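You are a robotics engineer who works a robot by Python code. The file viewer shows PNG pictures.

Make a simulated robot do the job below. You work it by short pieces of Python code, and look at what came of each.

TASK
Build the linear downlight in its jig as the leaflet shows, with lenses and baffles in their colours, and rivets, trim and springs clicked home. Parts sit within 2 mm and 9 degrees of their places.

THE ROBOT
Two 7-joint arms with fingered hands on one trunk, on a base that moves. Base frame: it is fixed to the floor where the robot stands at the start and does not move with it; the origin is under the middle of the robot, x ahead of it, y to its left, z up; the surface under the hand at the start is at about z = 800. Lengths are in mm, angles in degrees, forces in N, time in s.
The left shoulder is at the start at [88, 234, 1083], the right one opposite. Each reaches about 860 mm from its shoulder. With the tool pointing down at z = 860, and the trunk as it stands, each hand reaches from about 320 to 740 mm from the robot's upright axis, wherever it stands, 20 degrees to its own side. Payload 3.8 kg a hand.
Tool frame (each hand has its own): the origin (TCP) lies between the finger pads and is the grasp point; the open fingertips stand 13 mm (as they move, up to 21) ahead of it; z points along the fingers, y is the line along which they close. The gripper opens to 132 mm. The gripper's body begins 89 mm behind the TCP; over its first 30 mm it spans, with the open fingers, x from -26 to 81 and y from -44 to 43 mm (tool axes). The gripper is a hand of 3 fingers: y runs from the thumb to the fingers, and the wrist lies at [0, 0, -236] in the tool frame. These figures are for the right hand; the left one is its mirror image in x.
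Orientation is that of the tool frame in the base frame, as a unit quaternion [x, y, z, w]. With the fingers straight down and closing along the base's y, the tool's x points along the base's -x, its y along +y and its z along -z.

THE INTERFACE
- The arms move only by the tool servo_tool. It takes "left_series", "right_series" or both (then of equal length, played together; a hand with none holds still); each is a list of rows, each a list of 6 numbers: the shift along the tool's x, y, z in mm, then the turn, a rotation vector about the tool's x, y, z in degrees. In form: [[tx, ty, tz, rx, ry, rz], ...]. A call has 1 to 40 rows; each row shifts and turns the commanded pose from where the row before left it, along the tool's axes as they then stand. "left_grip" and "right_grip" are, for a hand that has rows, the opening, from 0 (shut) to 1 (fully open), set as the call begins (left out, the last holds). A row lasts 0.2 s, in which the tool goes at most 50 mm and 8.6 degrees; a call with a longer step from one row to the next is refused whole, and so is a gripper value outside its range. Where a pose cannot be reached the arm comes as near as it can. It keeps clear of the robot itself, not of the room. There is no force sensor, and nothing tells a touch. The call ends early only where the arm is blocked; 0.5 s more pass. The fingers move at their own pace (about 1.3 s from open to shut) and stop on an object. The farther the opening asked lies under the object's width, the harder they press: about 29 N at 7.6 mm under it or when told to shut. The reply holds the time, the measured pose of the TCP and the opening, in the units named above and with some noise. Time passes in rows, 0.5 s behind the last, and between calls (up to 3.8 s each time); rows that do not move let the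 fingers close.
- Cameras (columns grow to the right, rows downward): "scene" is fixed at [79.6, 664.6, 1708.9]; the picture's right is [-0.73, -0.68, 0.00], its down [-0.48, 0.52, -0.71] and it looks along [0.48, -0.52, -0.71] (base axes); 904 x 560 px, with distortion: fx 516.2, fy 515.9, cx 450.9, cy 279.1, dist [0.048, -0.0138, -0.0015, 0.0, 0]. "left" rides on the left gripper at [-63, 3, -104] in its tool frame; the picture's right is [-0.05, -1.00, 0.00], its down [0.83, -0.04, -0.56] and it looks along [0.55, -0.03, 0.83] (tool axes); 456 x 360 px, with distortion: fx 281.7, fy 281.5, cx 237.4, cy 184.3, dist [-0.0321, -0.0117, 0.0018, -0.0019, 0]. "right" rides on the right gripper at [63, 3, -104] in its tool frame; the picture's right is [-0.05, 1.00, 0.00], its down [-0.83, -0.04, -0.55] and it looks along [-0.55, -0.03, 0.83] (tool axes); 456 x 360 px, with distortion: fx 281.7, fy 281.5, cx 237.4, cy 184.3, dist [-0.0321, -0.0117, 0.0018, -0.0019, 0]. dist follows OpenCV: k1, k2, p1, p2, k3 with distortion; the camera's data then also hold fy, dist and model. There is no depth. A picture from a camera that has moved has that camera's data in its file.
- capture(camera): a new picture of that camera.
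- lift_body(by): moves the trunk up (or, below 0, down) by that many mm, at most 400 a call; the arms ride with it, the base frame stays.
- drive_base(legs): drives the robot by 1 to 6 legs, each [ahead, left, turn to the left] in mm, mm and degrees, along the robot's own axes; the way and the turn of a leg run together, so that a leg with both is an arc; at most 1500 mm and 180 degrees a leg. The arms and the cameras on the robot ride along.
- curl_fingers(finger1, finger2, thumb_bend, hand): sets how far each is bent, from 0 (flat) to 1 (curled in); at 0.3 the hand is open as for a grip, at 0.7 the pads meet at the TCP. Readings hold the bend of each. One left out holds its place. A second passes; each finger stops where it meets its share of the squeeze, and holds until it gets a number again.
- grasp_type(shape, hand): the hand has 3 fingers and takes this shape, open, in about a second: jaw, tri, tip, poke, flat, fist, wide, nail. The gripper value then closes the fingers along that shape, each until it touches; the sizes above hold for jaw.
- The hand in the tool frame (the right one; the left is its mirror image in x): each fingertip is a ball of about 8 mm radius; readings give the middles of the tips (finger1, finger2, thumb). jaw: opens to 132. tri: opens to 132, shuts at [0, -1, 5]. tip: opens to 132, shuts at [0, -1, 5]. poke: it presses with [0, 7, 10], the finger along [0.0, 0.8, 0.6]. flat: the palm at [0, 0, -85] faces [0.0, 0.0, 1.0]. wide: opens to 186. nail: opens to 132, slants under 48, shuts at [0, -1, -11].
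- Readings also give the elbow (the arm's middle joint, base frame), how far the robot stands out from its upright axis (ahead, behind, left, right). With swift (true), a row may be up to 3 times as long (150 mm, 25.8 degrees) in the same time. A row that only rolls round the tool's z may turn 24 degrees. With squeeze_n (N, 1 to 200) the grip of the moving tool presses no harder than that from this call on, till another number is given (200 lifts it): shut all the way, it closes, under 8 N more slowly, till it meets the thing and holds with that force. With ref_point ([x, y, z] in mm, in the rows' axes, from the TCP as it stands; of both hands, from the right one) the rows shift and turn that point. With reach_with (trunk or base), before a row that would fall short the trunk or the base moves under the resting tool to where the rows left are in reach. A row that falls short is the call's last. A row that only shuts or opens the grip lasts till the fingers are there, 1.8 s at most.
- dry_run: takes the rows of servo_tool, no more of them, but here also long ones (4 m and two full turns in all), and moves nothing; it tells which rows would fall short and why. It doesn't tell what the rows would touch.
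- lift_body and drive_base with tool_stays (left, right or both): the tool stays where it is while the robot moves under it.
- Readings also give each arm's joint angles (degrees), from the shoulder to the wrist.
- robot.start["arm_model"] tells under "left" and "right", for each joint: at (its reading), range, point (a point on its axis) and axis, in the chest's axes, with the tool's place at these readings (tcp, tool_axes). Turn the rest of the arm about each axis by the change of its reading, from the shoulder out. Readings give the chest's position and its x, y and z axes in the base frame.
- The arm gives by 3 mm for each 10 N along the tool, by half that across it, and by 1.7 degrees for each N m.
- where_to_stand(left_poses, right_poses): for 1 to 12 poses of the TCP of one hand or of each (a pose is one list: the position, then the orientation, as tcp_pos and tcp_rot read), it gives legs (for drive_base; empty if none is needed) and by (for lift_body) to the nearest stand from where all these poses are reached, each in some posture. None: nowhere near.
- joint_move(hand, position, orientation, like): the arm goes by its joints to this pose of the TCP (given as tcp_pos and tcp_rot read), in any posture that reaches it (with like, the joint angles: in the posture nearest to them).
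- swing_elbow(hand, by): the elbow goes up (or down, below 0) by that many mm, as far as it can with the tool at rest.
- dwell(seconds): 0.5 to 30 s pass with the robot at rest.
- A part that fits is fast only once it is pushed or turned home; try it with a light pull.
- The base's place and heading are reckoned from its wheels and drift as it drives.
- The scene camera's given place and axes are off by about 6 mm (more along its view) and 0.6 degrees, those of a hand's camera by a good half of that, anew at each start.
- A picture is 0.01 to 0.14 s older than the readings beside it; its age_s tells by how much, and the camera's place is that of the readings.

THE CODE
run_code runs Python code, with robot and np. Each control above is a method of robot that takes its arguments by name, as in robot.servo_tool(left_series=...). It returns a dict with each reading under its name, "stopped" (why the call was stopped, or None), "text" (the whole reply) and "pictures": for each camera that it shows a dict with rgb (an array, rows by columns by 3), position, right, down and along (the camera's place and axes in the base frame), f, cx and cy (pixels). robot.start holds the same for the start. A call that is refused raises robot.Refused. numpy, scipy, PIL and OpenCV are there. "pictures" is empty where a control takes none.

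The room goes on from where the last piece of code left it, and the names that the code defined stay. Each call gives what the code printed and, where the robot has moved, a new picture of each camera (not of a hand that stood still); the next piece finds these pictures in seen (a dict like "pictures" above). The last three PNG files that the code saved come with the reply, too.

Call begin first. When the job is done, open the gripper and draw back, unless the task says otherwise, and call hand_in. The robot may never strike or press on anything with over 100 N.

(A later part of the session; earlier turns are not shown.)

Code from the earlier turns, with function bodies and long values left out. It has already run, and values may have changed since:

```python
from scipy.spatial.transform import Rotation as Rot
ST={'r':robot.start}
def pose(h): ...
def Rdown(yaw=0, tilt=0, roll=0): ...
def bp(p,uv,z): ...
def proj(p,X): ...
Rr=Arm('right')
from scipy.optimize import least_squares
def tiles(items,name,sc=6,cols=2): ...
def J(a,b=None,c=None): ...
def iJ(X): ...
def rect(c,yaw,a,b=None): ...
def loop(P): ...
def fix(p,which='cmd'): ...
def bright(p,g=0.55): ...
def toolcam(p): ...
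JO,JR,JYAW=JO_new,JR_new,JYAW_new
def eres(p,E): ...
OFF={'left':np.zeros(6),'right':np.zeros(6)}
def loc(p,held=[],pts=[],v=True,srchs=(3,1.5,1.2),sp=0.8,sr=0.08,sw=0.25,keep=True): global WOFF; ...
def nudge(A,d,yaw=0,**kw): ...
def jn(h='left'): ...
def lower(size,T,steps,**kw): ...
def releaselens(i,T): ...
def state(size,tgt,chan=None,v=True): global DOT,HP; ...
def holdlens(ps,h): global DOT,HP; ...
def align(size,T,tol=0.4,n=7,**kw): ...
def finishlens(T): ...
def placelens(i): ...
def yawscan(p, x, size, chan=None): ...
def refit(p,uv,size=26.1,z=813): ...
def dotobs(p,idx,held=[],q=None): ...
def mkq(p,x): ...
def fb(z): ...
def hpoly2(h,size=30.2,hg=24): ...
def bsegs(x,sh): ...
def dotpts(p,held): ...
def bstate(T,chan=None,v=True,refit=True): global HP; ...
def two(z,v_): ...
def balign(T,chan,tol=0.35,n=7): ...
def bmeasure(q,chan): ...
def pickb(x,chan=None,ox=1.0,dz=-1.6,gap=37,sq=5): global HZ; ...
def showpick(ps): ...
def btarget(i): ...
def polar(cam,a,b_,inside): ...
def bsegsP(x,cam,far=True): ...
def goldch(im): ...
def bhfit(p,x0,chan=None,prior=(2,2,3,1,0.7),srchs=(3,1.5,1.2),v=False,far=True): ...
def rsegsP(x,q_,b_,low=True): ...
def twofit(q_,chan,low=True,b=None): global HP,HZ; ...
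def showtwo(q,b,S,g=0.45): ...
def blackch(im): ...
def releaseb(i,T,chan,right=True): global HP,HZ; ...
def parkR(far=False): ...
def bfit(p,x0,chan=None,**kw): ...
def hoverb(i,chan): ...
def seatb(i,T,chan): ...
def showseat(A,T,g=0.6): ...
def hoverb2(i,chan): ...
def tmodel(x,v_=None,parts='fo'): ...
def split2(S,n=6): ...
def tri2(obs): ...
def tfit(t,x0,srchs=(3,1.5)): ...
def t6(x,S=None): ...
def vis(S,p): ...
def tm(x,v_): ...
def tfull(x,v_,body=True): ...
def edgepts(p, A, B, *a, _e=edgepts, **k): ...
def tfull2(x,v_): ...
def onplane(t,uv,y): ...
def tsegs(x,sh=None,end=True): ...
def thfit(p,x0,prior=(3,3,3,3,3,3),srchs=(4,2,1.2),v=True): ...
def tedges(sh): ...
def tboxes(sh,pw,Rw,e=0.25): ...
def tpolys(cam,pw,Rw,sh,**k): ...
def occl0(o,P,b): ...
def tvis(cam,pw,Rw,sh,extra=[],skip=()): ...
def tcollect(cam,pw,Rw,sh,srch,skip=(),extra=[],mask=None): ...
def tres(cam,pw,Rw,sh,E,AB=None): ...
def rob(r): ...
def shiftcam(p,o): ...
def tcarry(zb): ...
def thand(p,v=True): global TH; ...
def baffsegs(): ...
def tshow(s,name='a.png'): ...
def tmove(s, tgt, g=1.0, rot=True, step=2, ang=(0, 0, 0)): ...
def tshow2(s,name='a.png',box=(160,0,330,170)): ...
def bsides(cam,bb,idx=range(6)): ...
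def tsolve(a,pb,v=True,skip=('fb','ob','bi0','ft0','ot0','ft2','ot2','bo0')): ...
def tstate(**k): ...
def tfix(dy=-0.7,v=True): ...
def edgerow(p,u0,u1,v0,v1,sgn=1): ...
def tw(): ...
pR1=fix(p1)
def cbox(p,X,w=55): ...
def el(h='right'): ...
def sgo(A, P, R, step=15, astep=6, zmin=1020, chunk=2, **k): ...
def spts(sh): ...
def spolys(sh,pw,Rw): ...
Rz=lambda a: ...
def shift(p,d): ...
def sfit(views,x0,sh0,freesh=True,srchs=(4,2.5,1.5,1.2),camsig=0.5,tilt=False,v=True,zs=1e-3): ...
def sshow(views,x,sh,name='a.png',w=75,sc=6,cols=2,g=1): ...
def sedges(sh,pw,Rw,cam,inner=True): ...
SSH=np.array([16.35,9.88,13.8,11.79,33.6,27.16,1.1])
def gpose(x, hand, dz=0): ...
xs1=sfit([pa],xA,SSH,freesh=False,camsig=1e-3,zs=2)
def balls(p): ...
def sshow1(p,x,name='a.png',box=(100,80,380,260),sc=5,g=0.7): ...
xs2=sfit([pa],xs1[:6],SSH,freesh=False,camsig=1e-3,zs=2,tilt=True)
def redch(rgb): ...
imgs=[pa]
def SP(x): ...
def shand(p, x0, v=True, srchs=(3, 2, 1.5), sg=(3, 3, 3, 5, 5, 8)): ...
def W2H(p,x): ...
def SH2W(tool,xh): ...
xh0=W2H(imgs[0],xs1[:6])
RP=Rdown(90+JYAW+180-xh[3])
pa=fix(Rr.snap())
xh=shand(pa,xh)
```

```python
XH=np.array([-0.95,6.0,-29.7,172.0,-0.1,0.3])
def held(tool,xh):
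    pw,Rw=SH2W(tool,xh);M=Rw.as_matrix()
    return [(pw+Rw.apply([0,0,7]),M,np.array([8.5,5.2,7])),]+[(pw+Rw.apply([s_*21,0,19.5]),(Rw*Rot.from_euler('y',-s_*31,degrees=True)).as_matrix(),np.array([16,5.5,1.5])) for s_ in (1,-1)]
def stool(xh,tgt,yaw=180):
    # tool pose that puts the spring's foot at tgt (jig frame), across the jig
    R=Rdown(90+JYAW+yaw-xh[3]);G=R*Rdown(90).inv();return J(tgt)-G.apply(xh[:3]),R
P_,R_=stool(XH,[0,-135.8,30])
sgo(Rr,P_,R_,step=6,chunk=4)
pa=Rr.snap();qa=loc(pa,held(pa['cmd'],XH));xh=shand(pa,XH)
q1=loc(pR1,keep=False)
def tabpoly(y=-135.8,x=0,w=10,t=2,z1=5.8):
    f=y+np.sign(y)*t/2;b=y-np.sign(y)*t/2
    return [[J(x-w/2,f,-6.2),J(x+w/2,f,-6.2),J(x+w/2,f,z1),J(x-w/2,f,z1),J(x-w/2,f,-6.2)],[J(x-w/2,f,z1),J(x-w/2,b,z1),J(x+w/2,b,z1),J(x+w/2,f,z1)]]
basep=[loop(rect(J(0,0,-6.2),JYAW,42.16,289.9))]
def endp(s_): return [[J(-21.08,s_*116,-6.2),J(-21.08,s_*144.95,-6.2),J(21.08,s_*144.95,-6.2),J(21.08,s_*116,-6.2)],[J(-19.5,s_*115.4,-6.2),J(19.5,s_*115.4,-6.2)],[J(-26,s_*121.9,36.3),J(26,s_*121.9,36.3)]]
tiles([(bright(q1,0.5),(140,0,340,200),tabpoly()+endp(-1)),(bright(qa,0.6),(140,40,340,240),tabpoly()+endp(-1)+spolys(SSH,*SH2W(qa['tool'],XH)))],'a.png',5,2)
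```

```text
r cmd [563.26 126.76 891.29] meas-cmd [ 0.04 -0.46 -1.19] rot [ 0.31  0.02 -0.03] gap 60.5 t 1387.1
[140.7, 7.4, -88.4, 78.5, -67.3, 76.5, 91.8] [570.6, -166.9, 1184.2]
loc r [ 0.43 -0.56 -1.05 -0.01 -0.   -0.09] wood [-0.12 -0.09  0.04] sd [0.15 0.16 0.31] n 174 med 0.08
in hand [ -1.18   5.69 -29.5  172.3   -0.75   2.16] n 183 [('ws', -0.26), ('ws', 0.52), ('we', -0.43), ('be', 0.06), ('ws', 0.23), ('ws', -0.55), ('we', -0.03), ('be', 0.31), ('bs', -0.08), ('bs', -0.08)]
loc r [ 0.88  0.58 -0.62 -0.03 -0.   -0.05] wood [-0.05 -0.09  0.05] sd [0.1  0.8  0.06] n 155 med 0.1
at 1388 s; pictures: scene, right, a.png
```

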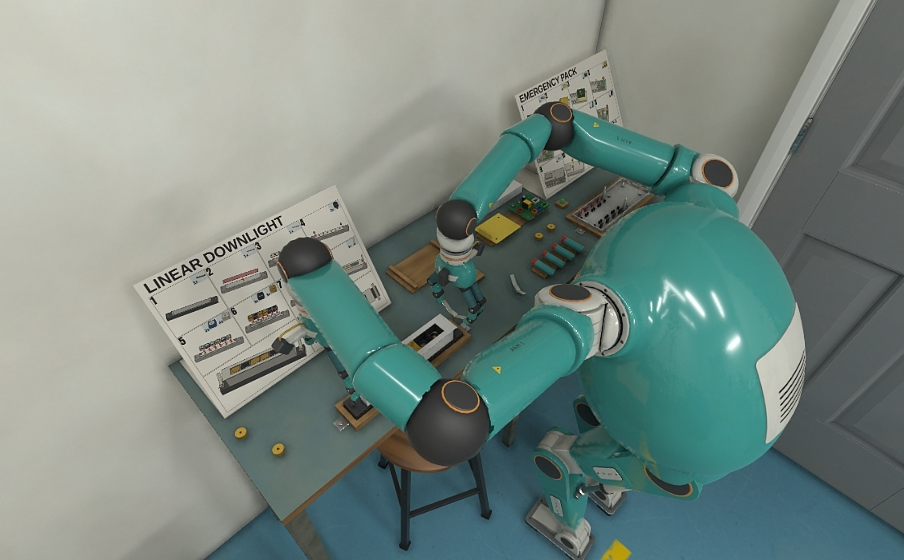

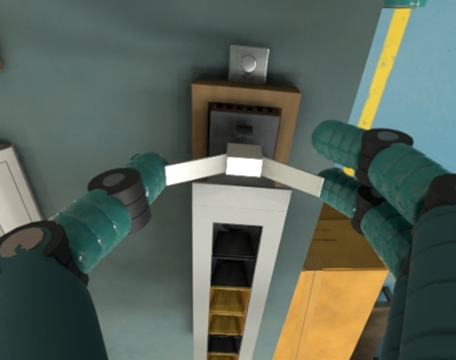

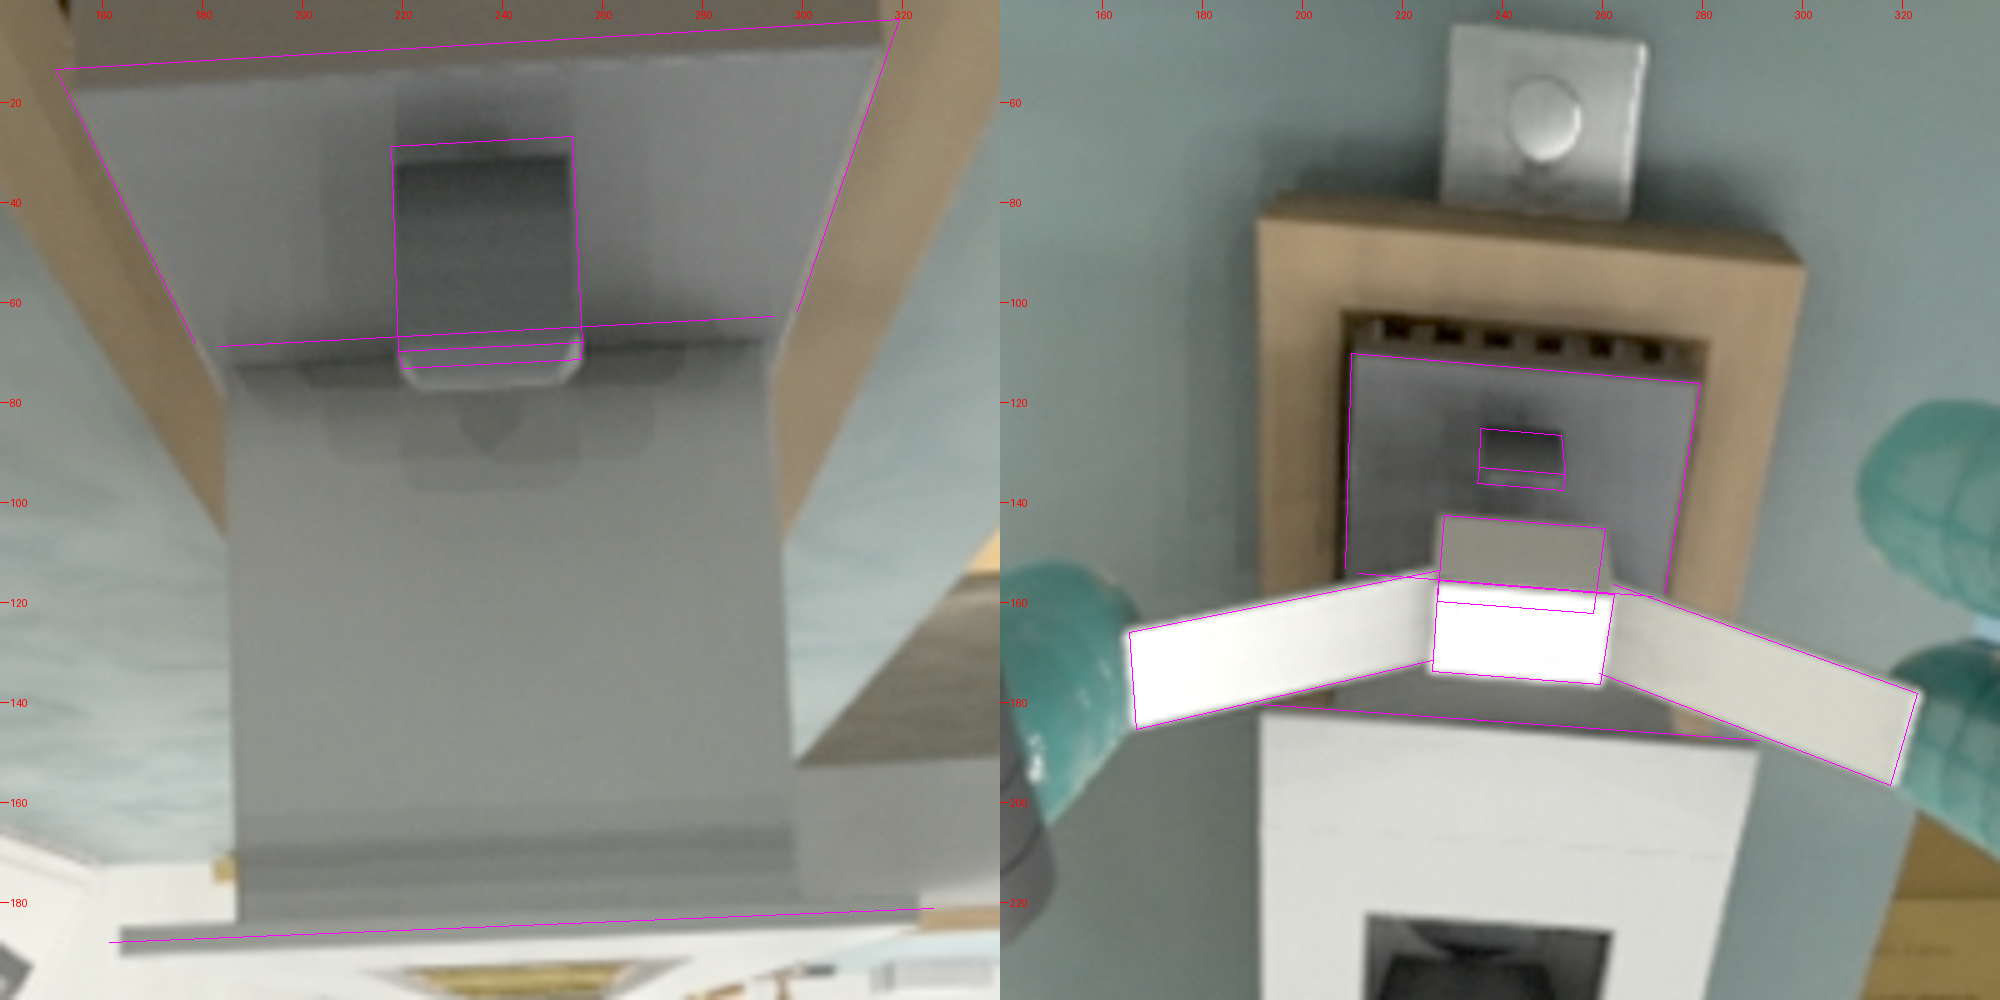

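```python
pts=[(J(21.08,-144.95,-6.2),(154.3,17.6)),(J(-21.08,-144.95,-6.2),(315.5,8.3)),(J(26,-121.9,36.3),(163.5,190.3)),(J(-26,-121.9,36.3),(323.7,184.6))]
def f(x):
    q=mkq(pR1,x);return np.r_[np.concatenate([proj(q,X)-uv for X,uv in pts])/0.3,x/[2,2,2,.3,.3,.3]]
s_=least_squares(f,np.zeros(6));print(s_.x,s_.fun[:8]*0.3);q1=mkq(pR1,s_.x)
def hitz(q,uv,z): return iJ(bp(q,uv,J(0,0,z)[2]))
def hity(q,uv,y):
    o=iJ(q['position']);d=iJ(bp(q,uv,J(0,0,-50)[2]))-o;return o+d*(y-o[1])/d[1]
a_,b_=hitz(q1,(218.7,31.9),-6.2),hitz(q1,(253.3,30.1),-6.2);print('tab foot',a_,b_)
print('trim foot',hitz(q1,(200,72.0),-6.2),hitz(q1,(280,68),-6.2))
yf=(a_[1]+b_[1])/2
print('shoulder',hity(q1,(219.5,68.5),yf),hity(q1,(255.6,66.5),yf),'top',hity(q1,(224,77.5),yf+2),hity(q1,(252,76),yf+2))
tiles([(bright(q1,0.5),(200,10,280,90),tabpoly()+endp(-1)),(bright(qa,0.45),(205,100,285,180))],'a.png',12,2)
```

```text
[ 0.75 -0.96 -1.48 -1.13 -0.16 -0.29] [-1.18  1.15  1.41  0.94 -1.29 -1.06  0.95 -1.51]
tab foot [   4.78 -137.73   -6.2 ] [  -4.96 -137.66   -6.2 ]
trim foot [  13.98 -115.42   -6.2 ] [ -14.78 -115.34   -6.2 ]
shoulder [   4.87 -137.69    4.77] [  -5.11 -137.69    4.74] top [   3.85 -135.69    6.47] [  -4.06 -135.69    6.45]
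at 1388 s; pictures: a.png
```

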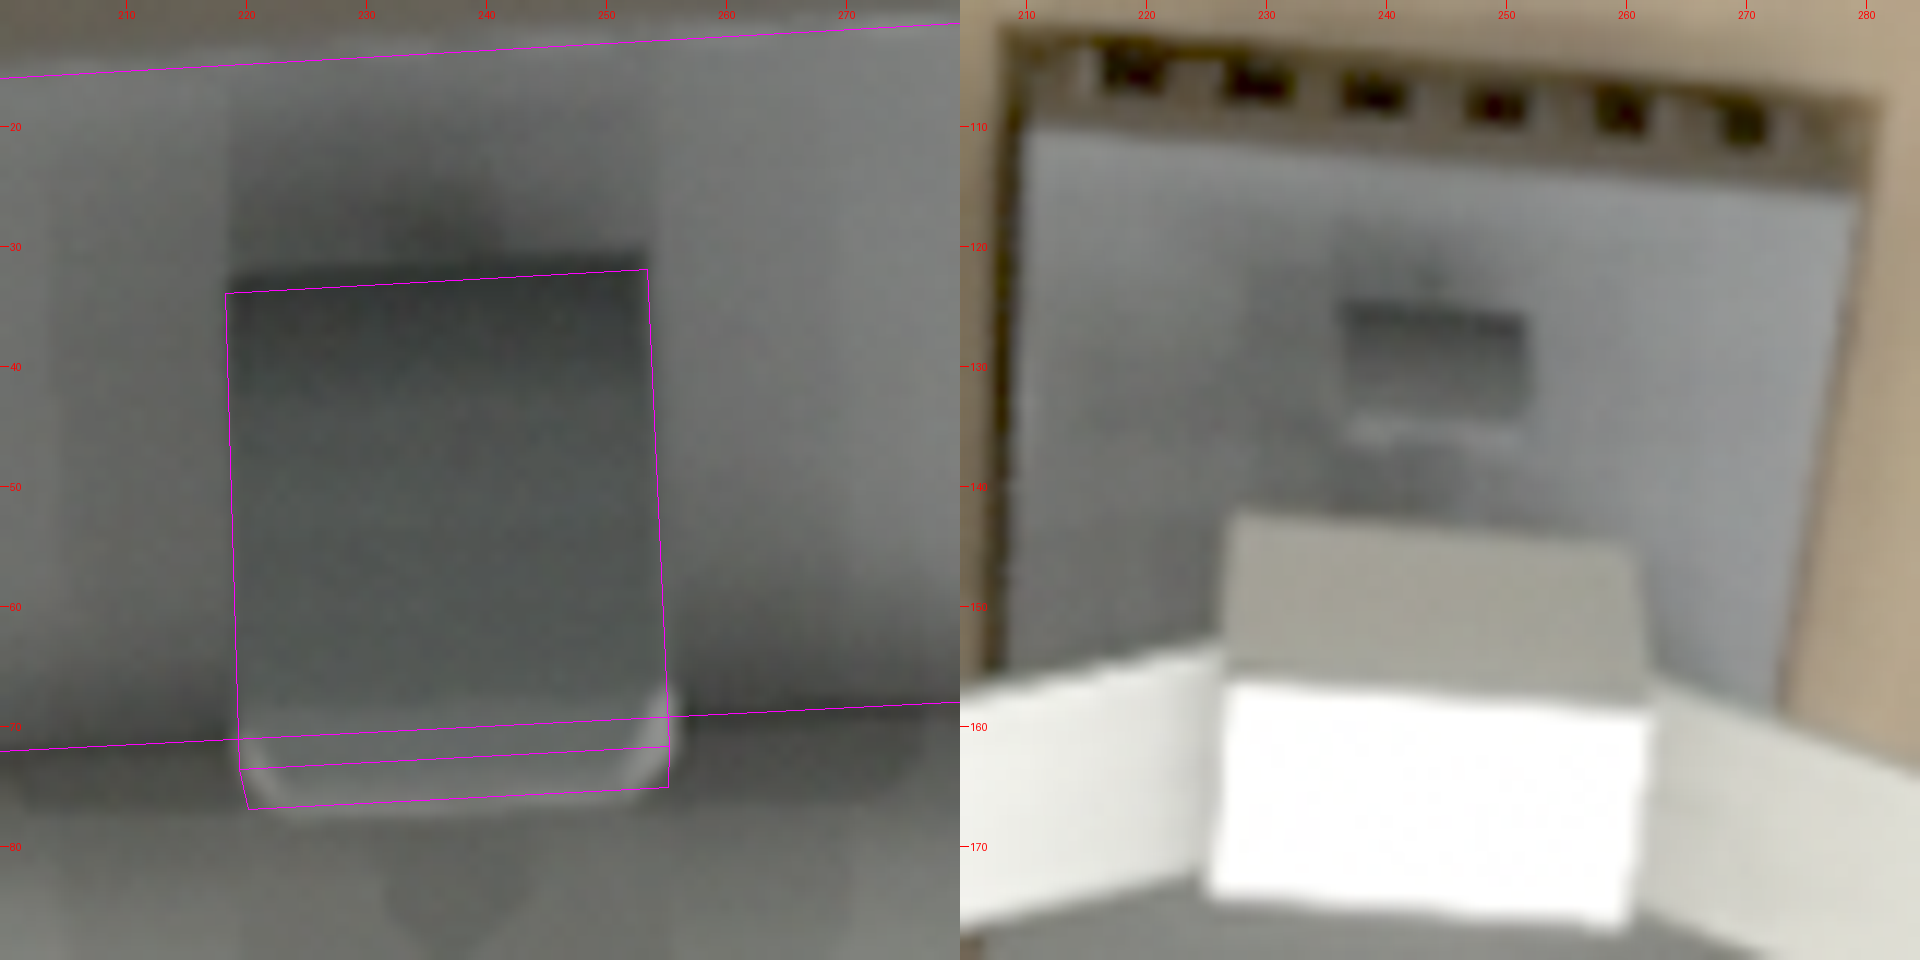

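```python
YT=135.6
def tabpoly(s_=-1):
    y=s_*YT;f=y+s_*2
    return [[J(-5,f,-6.2),J(5,f,-6.2),J(5,f,4.7),J(-5,f,4.7),J(-5,f,-6.2)],loop(rect(J(0,y,6.2),JYAW,8,2))]
def sstate(A,xh0,s_,wait=0.5,fit=True):
    p=A.snap(wait);q=loc(p,held(p['cmd'],xh0),v=False);OFF[A.h][:3]=0.5*(OFF[A.h][:3]+q['off'][:3])
    xf=shand(p,xh0,v=False) if fit else xh0
    pw,Rw=SH2W(q['tool'],xh0);j=iJ(pw);ang=(Rot.from_matrix(JR).inv()*Rw).as_euler('ZYX',degrees=True)
    print('foot',j-[0,s_*YT,0],'ang',ang,'| off',q['off'][:3],'meas-cmd',pose(A.h)[0]-A.p,'\n    fit-xh',xf-xh0,'-> foot',iJ(SH2W(q['tool'],xf)[0])-[0,s_*YT,0])
    return dict(q=q,pw=pw,Rw=Rw,j=j-[0,s_*YT,0],ang=ang,xf=xf,s=s_,p=p)
def sview(*ss,box=(190,100,300,200),sc=8,g=0.5):
    it=[]
    for s in ss: it+=[(bright(s['q'],g),box,tabpoly(s['s'])+endp(s['s'])+spolys(SSH,s['pw'],s['Rw'])),(bright(s['q'],g),box)]
    tiles(it,'a.png',sc,2)
s=sstate(Rr,XH,-1,0)
nudge(Rr,[-s['j'][0],-s['j'][1],14-s['j'][2]],step=3)
s=sstate(Rr,XH,-1)
nudge(Rr,[-s['j'][0]*0.7,-s['j'][1]*0.7,9-s['j'][2]],step=1.5)
s=sstate(Rr,XH,-1)
sview(s)
```

```text
foot [ 0.43 -0.8  28.94] ang [179.9  -0.1   0.3] | off [ 0.39 -0.6  -1.  ] meas-cmd [ 0.04 -0.56 -1.19] 
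    fit-xh [-0.21 -0.27  0.12  0.31 -0.63  1.87] -> foot [ 0.26 -1.09 29.06]
foot [-0.75  0.59 13.85] ang [179.91  -0.1    0.29] | off [-0.33  0.02 -1.15] meas-cmd [-0.97  0.73 -0.65] 
    fit-xh [-0.22 -0.27  0.13  0.31 -0.66  1.86] -> foot [-0.93  0.3  13.98]
foot [-0.41  0.27  9.39] ang [179.94  -0.1    0.29] | off [-0.51  0.12 -0.76] meas-cmd [-0.68  1.67 -0.49] 
    fit-xh [-0.23 -0.2   0.02  0.41 -0.8   1.83] -> foot [-0.61  0.03  9.41]
at 1391 s; pictures: scene, right, a.png
```

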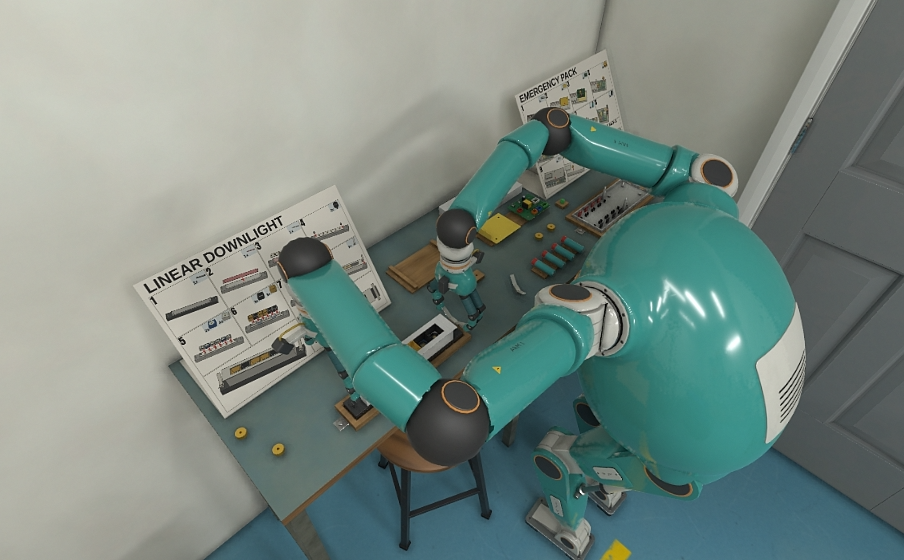

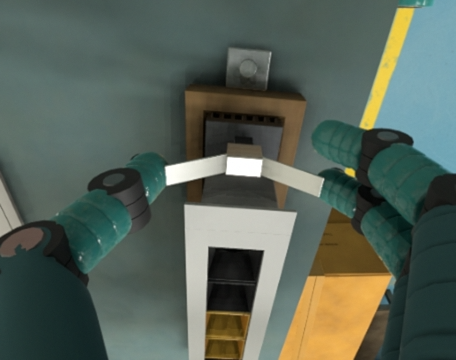

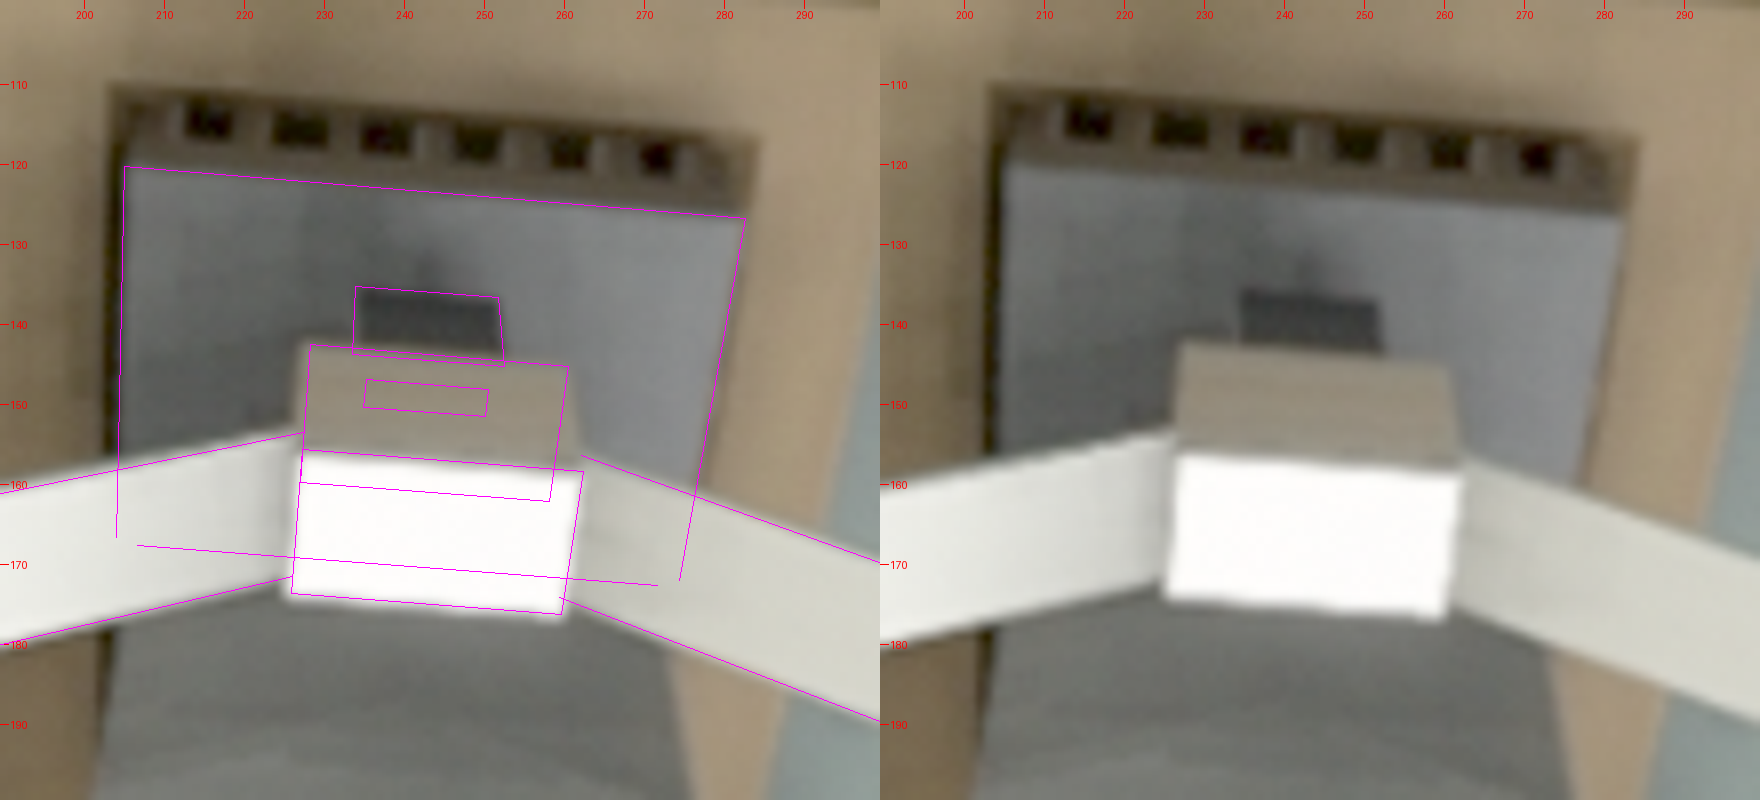

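```python
ref=s['xf'].copy();log=[]
nudge(Rr,[0.3,-0.1,-2.0],step=1)
for k in range(7):
    s=sstate(Rr,XH,-1);log.append(s);d=s['xf']-ref
    if abs(d[:3]).max()>0.6 or abs(d[5])>2 or s['j'][2]<-3.2: print('stop',d);break
    nudge(Rr,[0,0,-2.0],step=1)
sview(log[1],s)
```

```text
foot [-0.19 -0.04  7.01] ang [179.92  -0.09   0.29] | off [-0.6  -0.08 -1.15] meas-cmd [ 0.53  0.38 -0.69] 
    fit-xh [-0.22 -0.24  0.08  0.35 -0.71  1.84] -> foot [-0.37 -0.31  7.09]
foot [-0.33  0.02  4.99] ang [179.93  -0.1    0.29] | off [-0.74 -0.01 -1.16] meas-cmd [0.33 0.48 0.01] 
    fit-xh [-0.22 -0.24  0.09  0.36 -0.71  1.84] -> foot [-0.51 -0.25  5.08]
foot [-0.29  0.05  2.65] ang [179.92  -0.09   0.29] | off [-0.7   0.01 -1.51] meas-cmd [-0.77  0.48 -0.09] 
    fit-xh [-0.27 -0.36  0.26  0.32 -0.71  1.88] -> foot [-0.5  -0.34  2.91]
foot [-0.32  0.08  0.64] ang [179.94  -0.09   0.29] | off [-0.73  0.05 -1.52] meas-cmd [-0.37  0.08  0.51] 
    fit-xh [-0.26 -0.31  0.3   0.31 -0.65  1.75] -> foot [-0.53 -0.26  0.94]
foot [-0.14  0.19 -0.83] ang [179.92  -0.09   0.29] | off [-0.55  0.15 -0.99] meas-cmd [ 0.13  0.68 -0.19] 
    fit-xh [-0.35 -0.3   0.44  0.24 -0.7   1.68] -> foot [-0.45 -0.15 -0.39]
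foot [-0.17  0.26 -3.  ] ang [179.91  -0.09   0.29] | off [-0.57  0.22 -1.15] meas-cmd [-0.47 -1.02 -0.99] 
    fit-xh [-0.34 -0.26  0.45  0.23 -0.68  1.61] -> foot [-0.47 -0.04 -2.55]
foot [-0.07  0.29 -5.15] ang [179.93  -0.1    0.29] | off [-0.46  0.24 -1.3 ] meas-cmd [ 0.03 -0.52  0.11] 
    fit-xh [-0.43 -0.27  0.57  0.26 -0.77  1.59] -> foot [-0.45 -0.04 -4.58]
stop [-0.2  -0.07  0.55 -0.15  0.02 -0.24]
at 1400 s; pictures: scene, right, a.png
```

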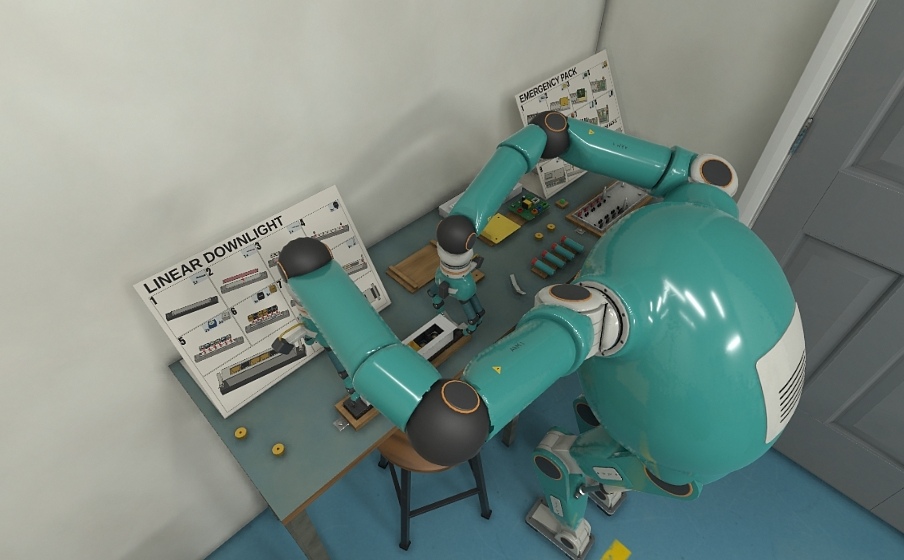

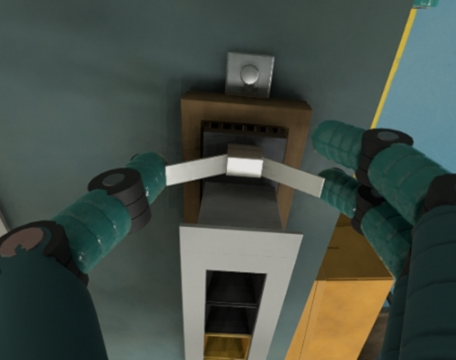

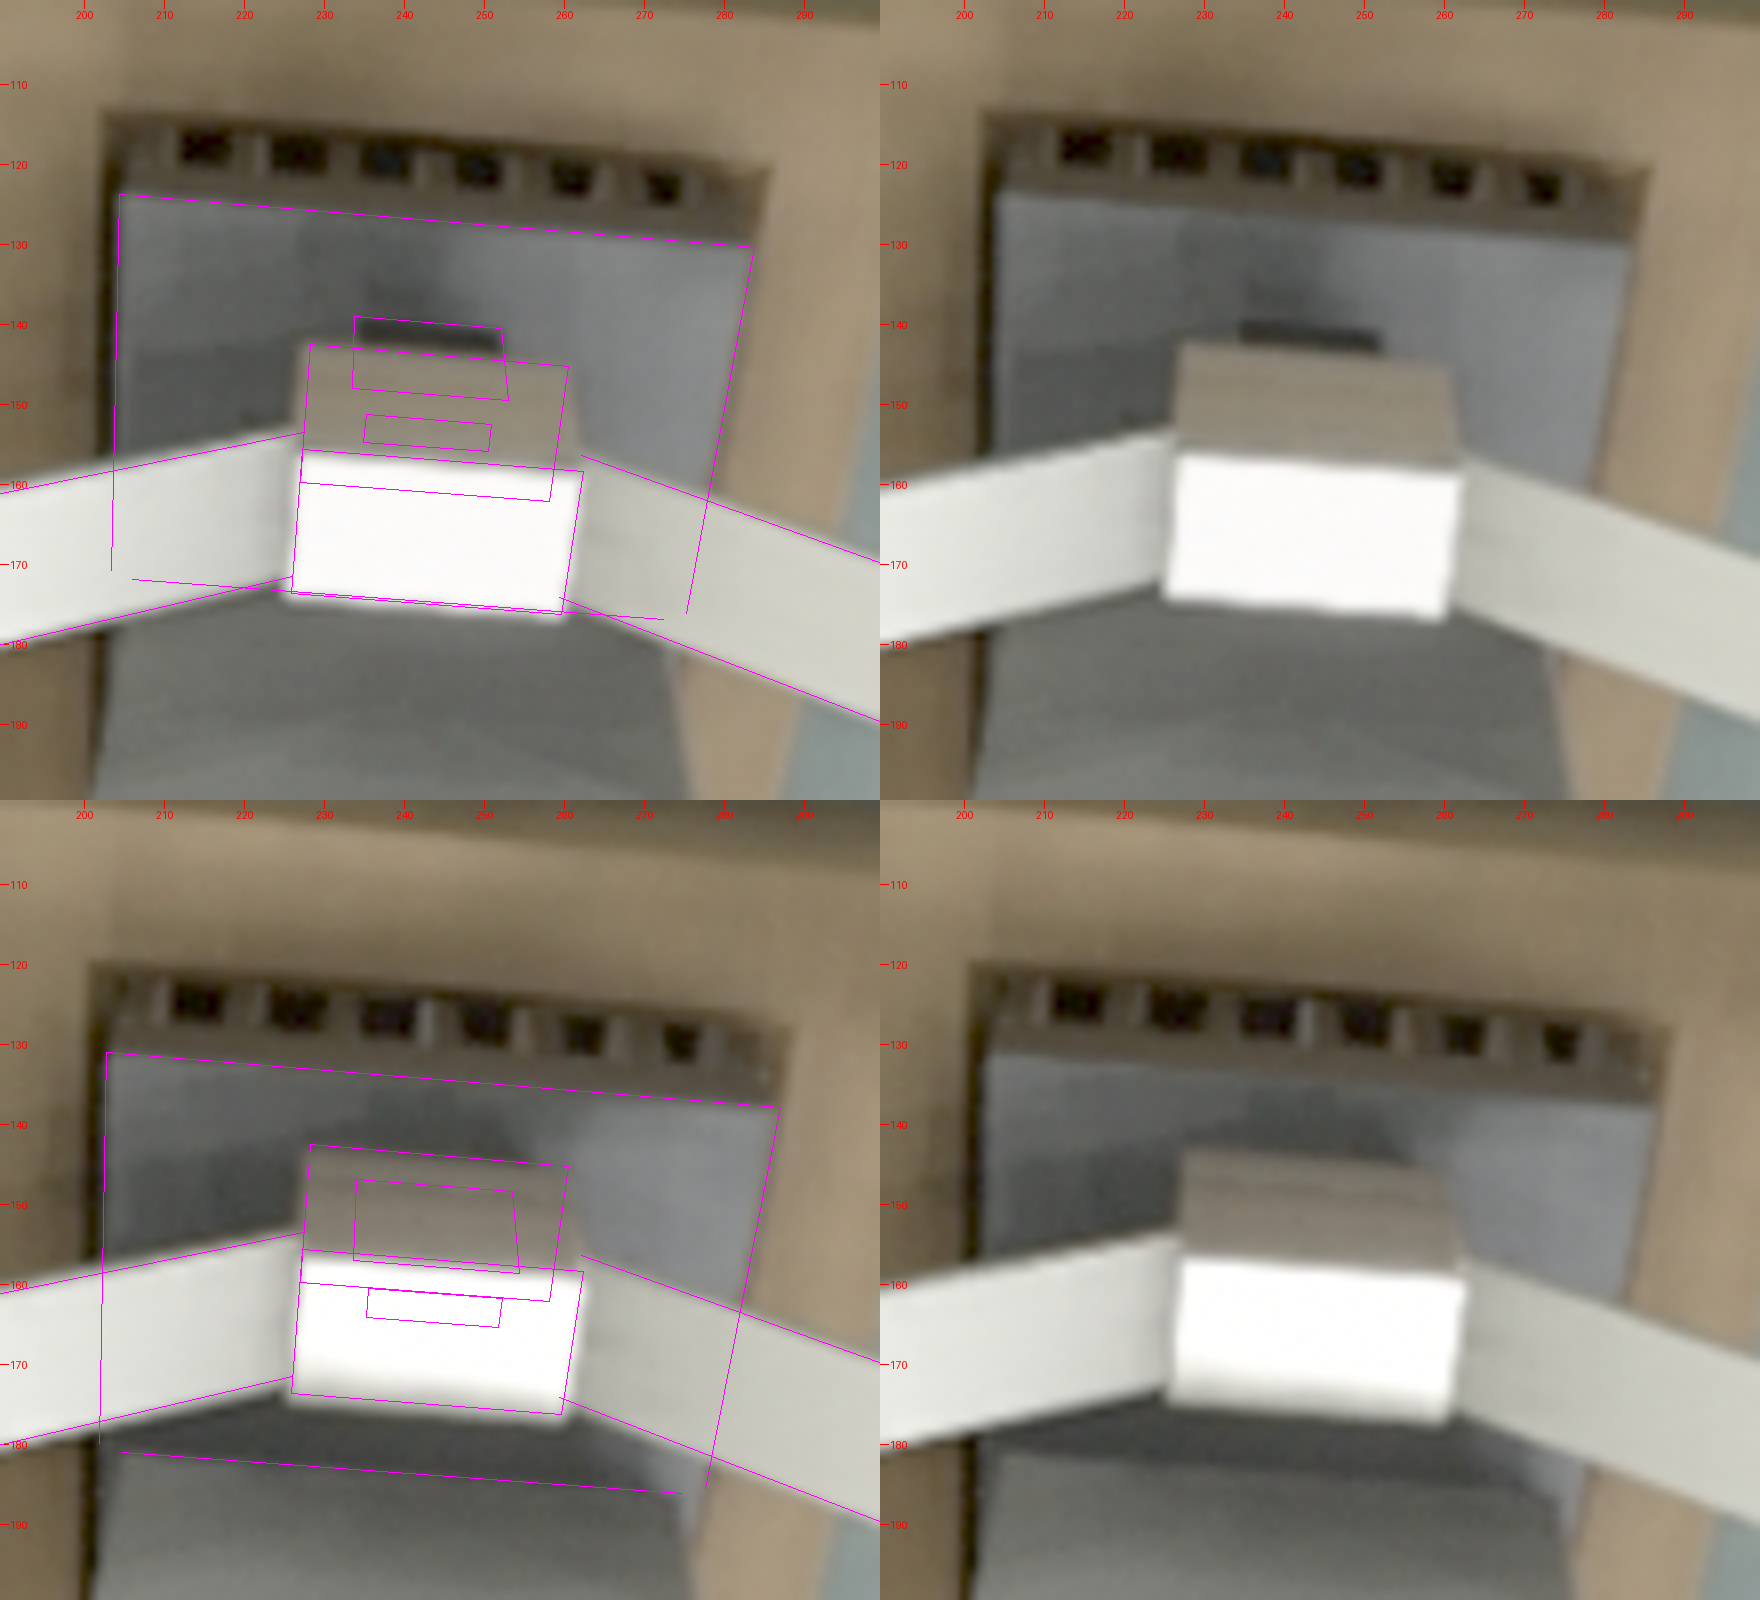

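```python
nudge(Rr,[0,0,-1.6],step=0.8)
s=sstate(Rr,XH,-1)
Rr.grip(70,3);Rr.grip(84,3)
def sseat(A,s_,wait=0.5,x0=None):
    p=A.snap(wait);x0=np.r_[J(0,s_*YT,-6.2),180+JYAW,0,0] if x0 is None else x0
    pw,Rw=SP(x0);hb=[(pw+Rw.apply([0,0,7]),Rw.as_matrix(),np.array([8.5,5.2,7])),]+[(pw+Rw.apply([k*21,0,19.5]),(Rw*Rot.from_euler('y',-k*31,degrees=True)).as_matrix(),np.array([16,5.5,1.5])) for k in (1,-1)]
    q=loc(p,hb,v=False);pp=dict(p);pp['cmd']=q['tool']
    xh=shand(p,W2H(pp,x0),v=False);pw,Rw=SH2W(q['tool'],xh);ang=(Rot.from_matrix(JR).inv()*Rw).as_euler('ZYX',degrees=True)
    print('spring foot',iJ(pw)-[0,s_*YT,0],'ang',ang,'off',q['off'][:3])
    return dict(q=q,pw=pw,Rw=Rw,s=s_,p=p)
s1=sseat(Rr,-1)
nudge(Rr,[0,0,25],step=4)
s2=sseat(Rr,-1)
sview(s1,s2,box=(150,90,340,210),sc=5)
```

```text
foot [ 0.01  0.29 -7.26] ang [179.92  -0.1    0.29] | off [-0.38  0.24 -1.81] meas-cmd [-0.07 -0.72 -0.79] 
    fit-xh [-0.37  0.08  0.64  0.22 -0.67  0.59] -> foot [-0.37  0.32 -6.61]
gap 69.7 [[12.5, 42.4, 4.8], [-12.5, 43.2, 6.0], [-0.5, -45.2, 4.4]]
gap 82.2 [[12.2, 49.5, 4.6], [-12.0, 49.7, 6.7], [-0.4, -50.8, 4.3]]
spring foot [-0.26 -0.19 -6.51] ang [-177.9    -0.39    3.92] off [-0.43  0.24 -1.66]
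spring foot [-0.34  0.11 -6.96] ang [-177.92   -0.38    3.26] off [-0.22  0.07 -1.17]
at 1407 s; pictures: scene, right, a.png
```

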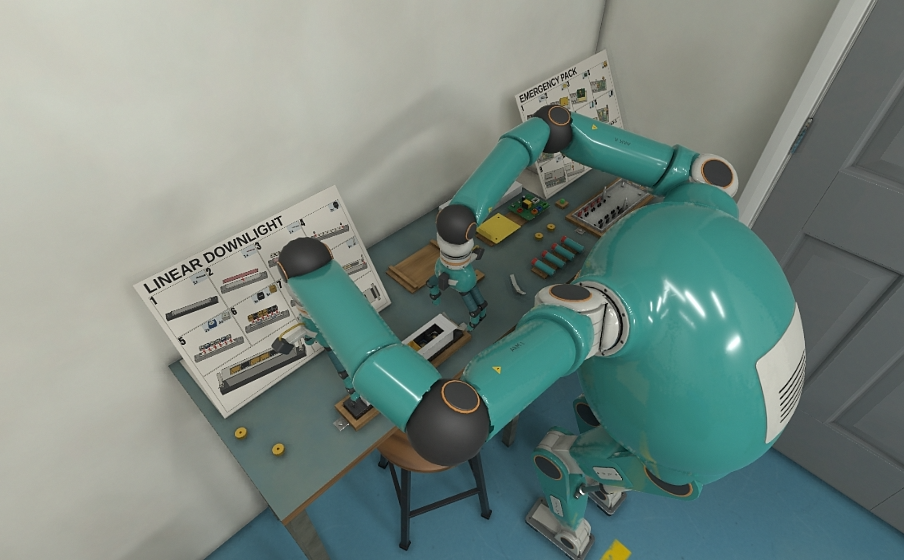

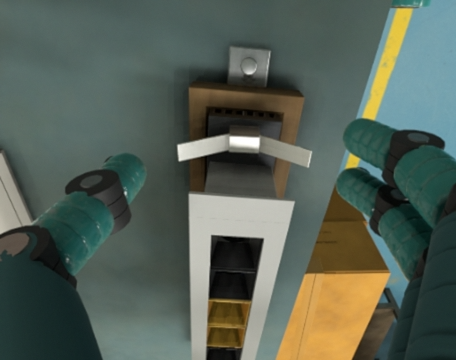

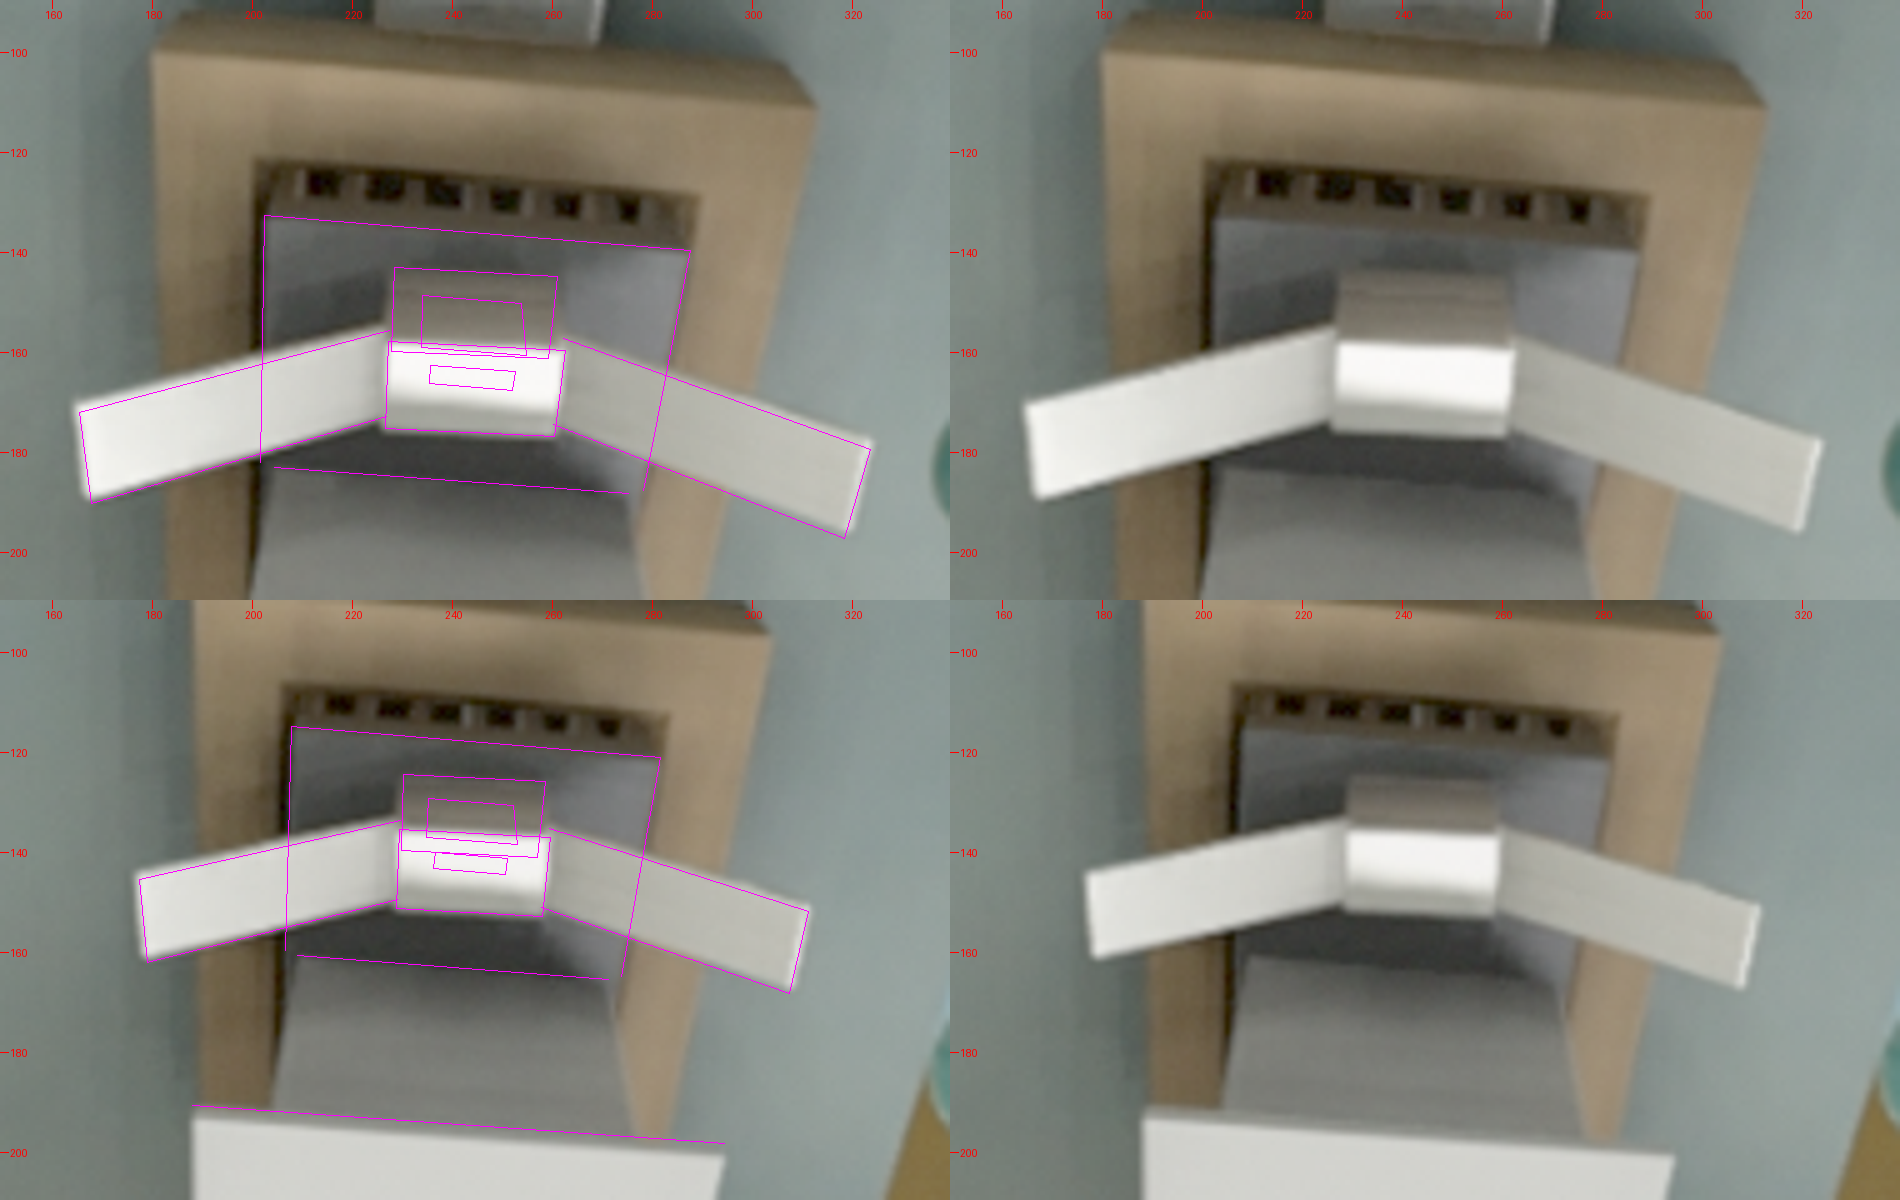

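```python
Rr.grip(46,4,squeeze_n=200)
tipT=np.mean([Rr.grip(46,1)['right_fingertips'][2] for k in range(1)],0)*[0,1,1]
RT=Rdown(90+JYAW,-6)
def thumbto(A,tgt,R,tip,**k): return A.go(J(tgt)-R.apply(tip)-OFF[A.h][:3],R,**k)
thumbto(Rr,[0,-135.6,45],RT,tipT,step=5,astep=3,q=True);jn('right')
thumbto(Rr,[0,-135.6,22],RT,tipT,step=3,q=True)
def tball(A,s_,wait=0.5):
    p=A.snap(wait);q=loc(p,held(p['cmd'],XH)*0+[(J(0,s_*YT,7),JR,np.array([36,7,14]))],v=False)
    c=iJ(q['tool'][0]+q['tool'][1].apply(np.array(p['tips'][2])*[0,1,1]));print('thumb ball',c,'off',q['off'][:3]);q['cmd']=q['tool'];return q,c
q,c=tball(Rr,-1)
tiles([(bright(q,0.6),(60,60,330,260),balls(q)+spolys(SSH,s2['pw'],s2['Rw'])+endp(-1))],'a.png',5,1)
```

```text
gap 45.6 [[12.5, 31.2, 5.4], [-10.8, 30.7, 4.8], [0.1, -32.1, 4.3]]
gap 45.6 [[12.5, 31.2, 5.4], [-10.8, 30.7, 4.8], [0.1, -32.1, 4.3]]
[141.2, 9.4, -88.6, 88.5, -70.5, 67.8, 108.0] [575.0, -177.9, 1188.6]
thumb ball [   0.22 -135.89   21.7 ] off [-0.21 -0.02 -1.74]
at 1413 s; pictures: scene, right, a.png
```

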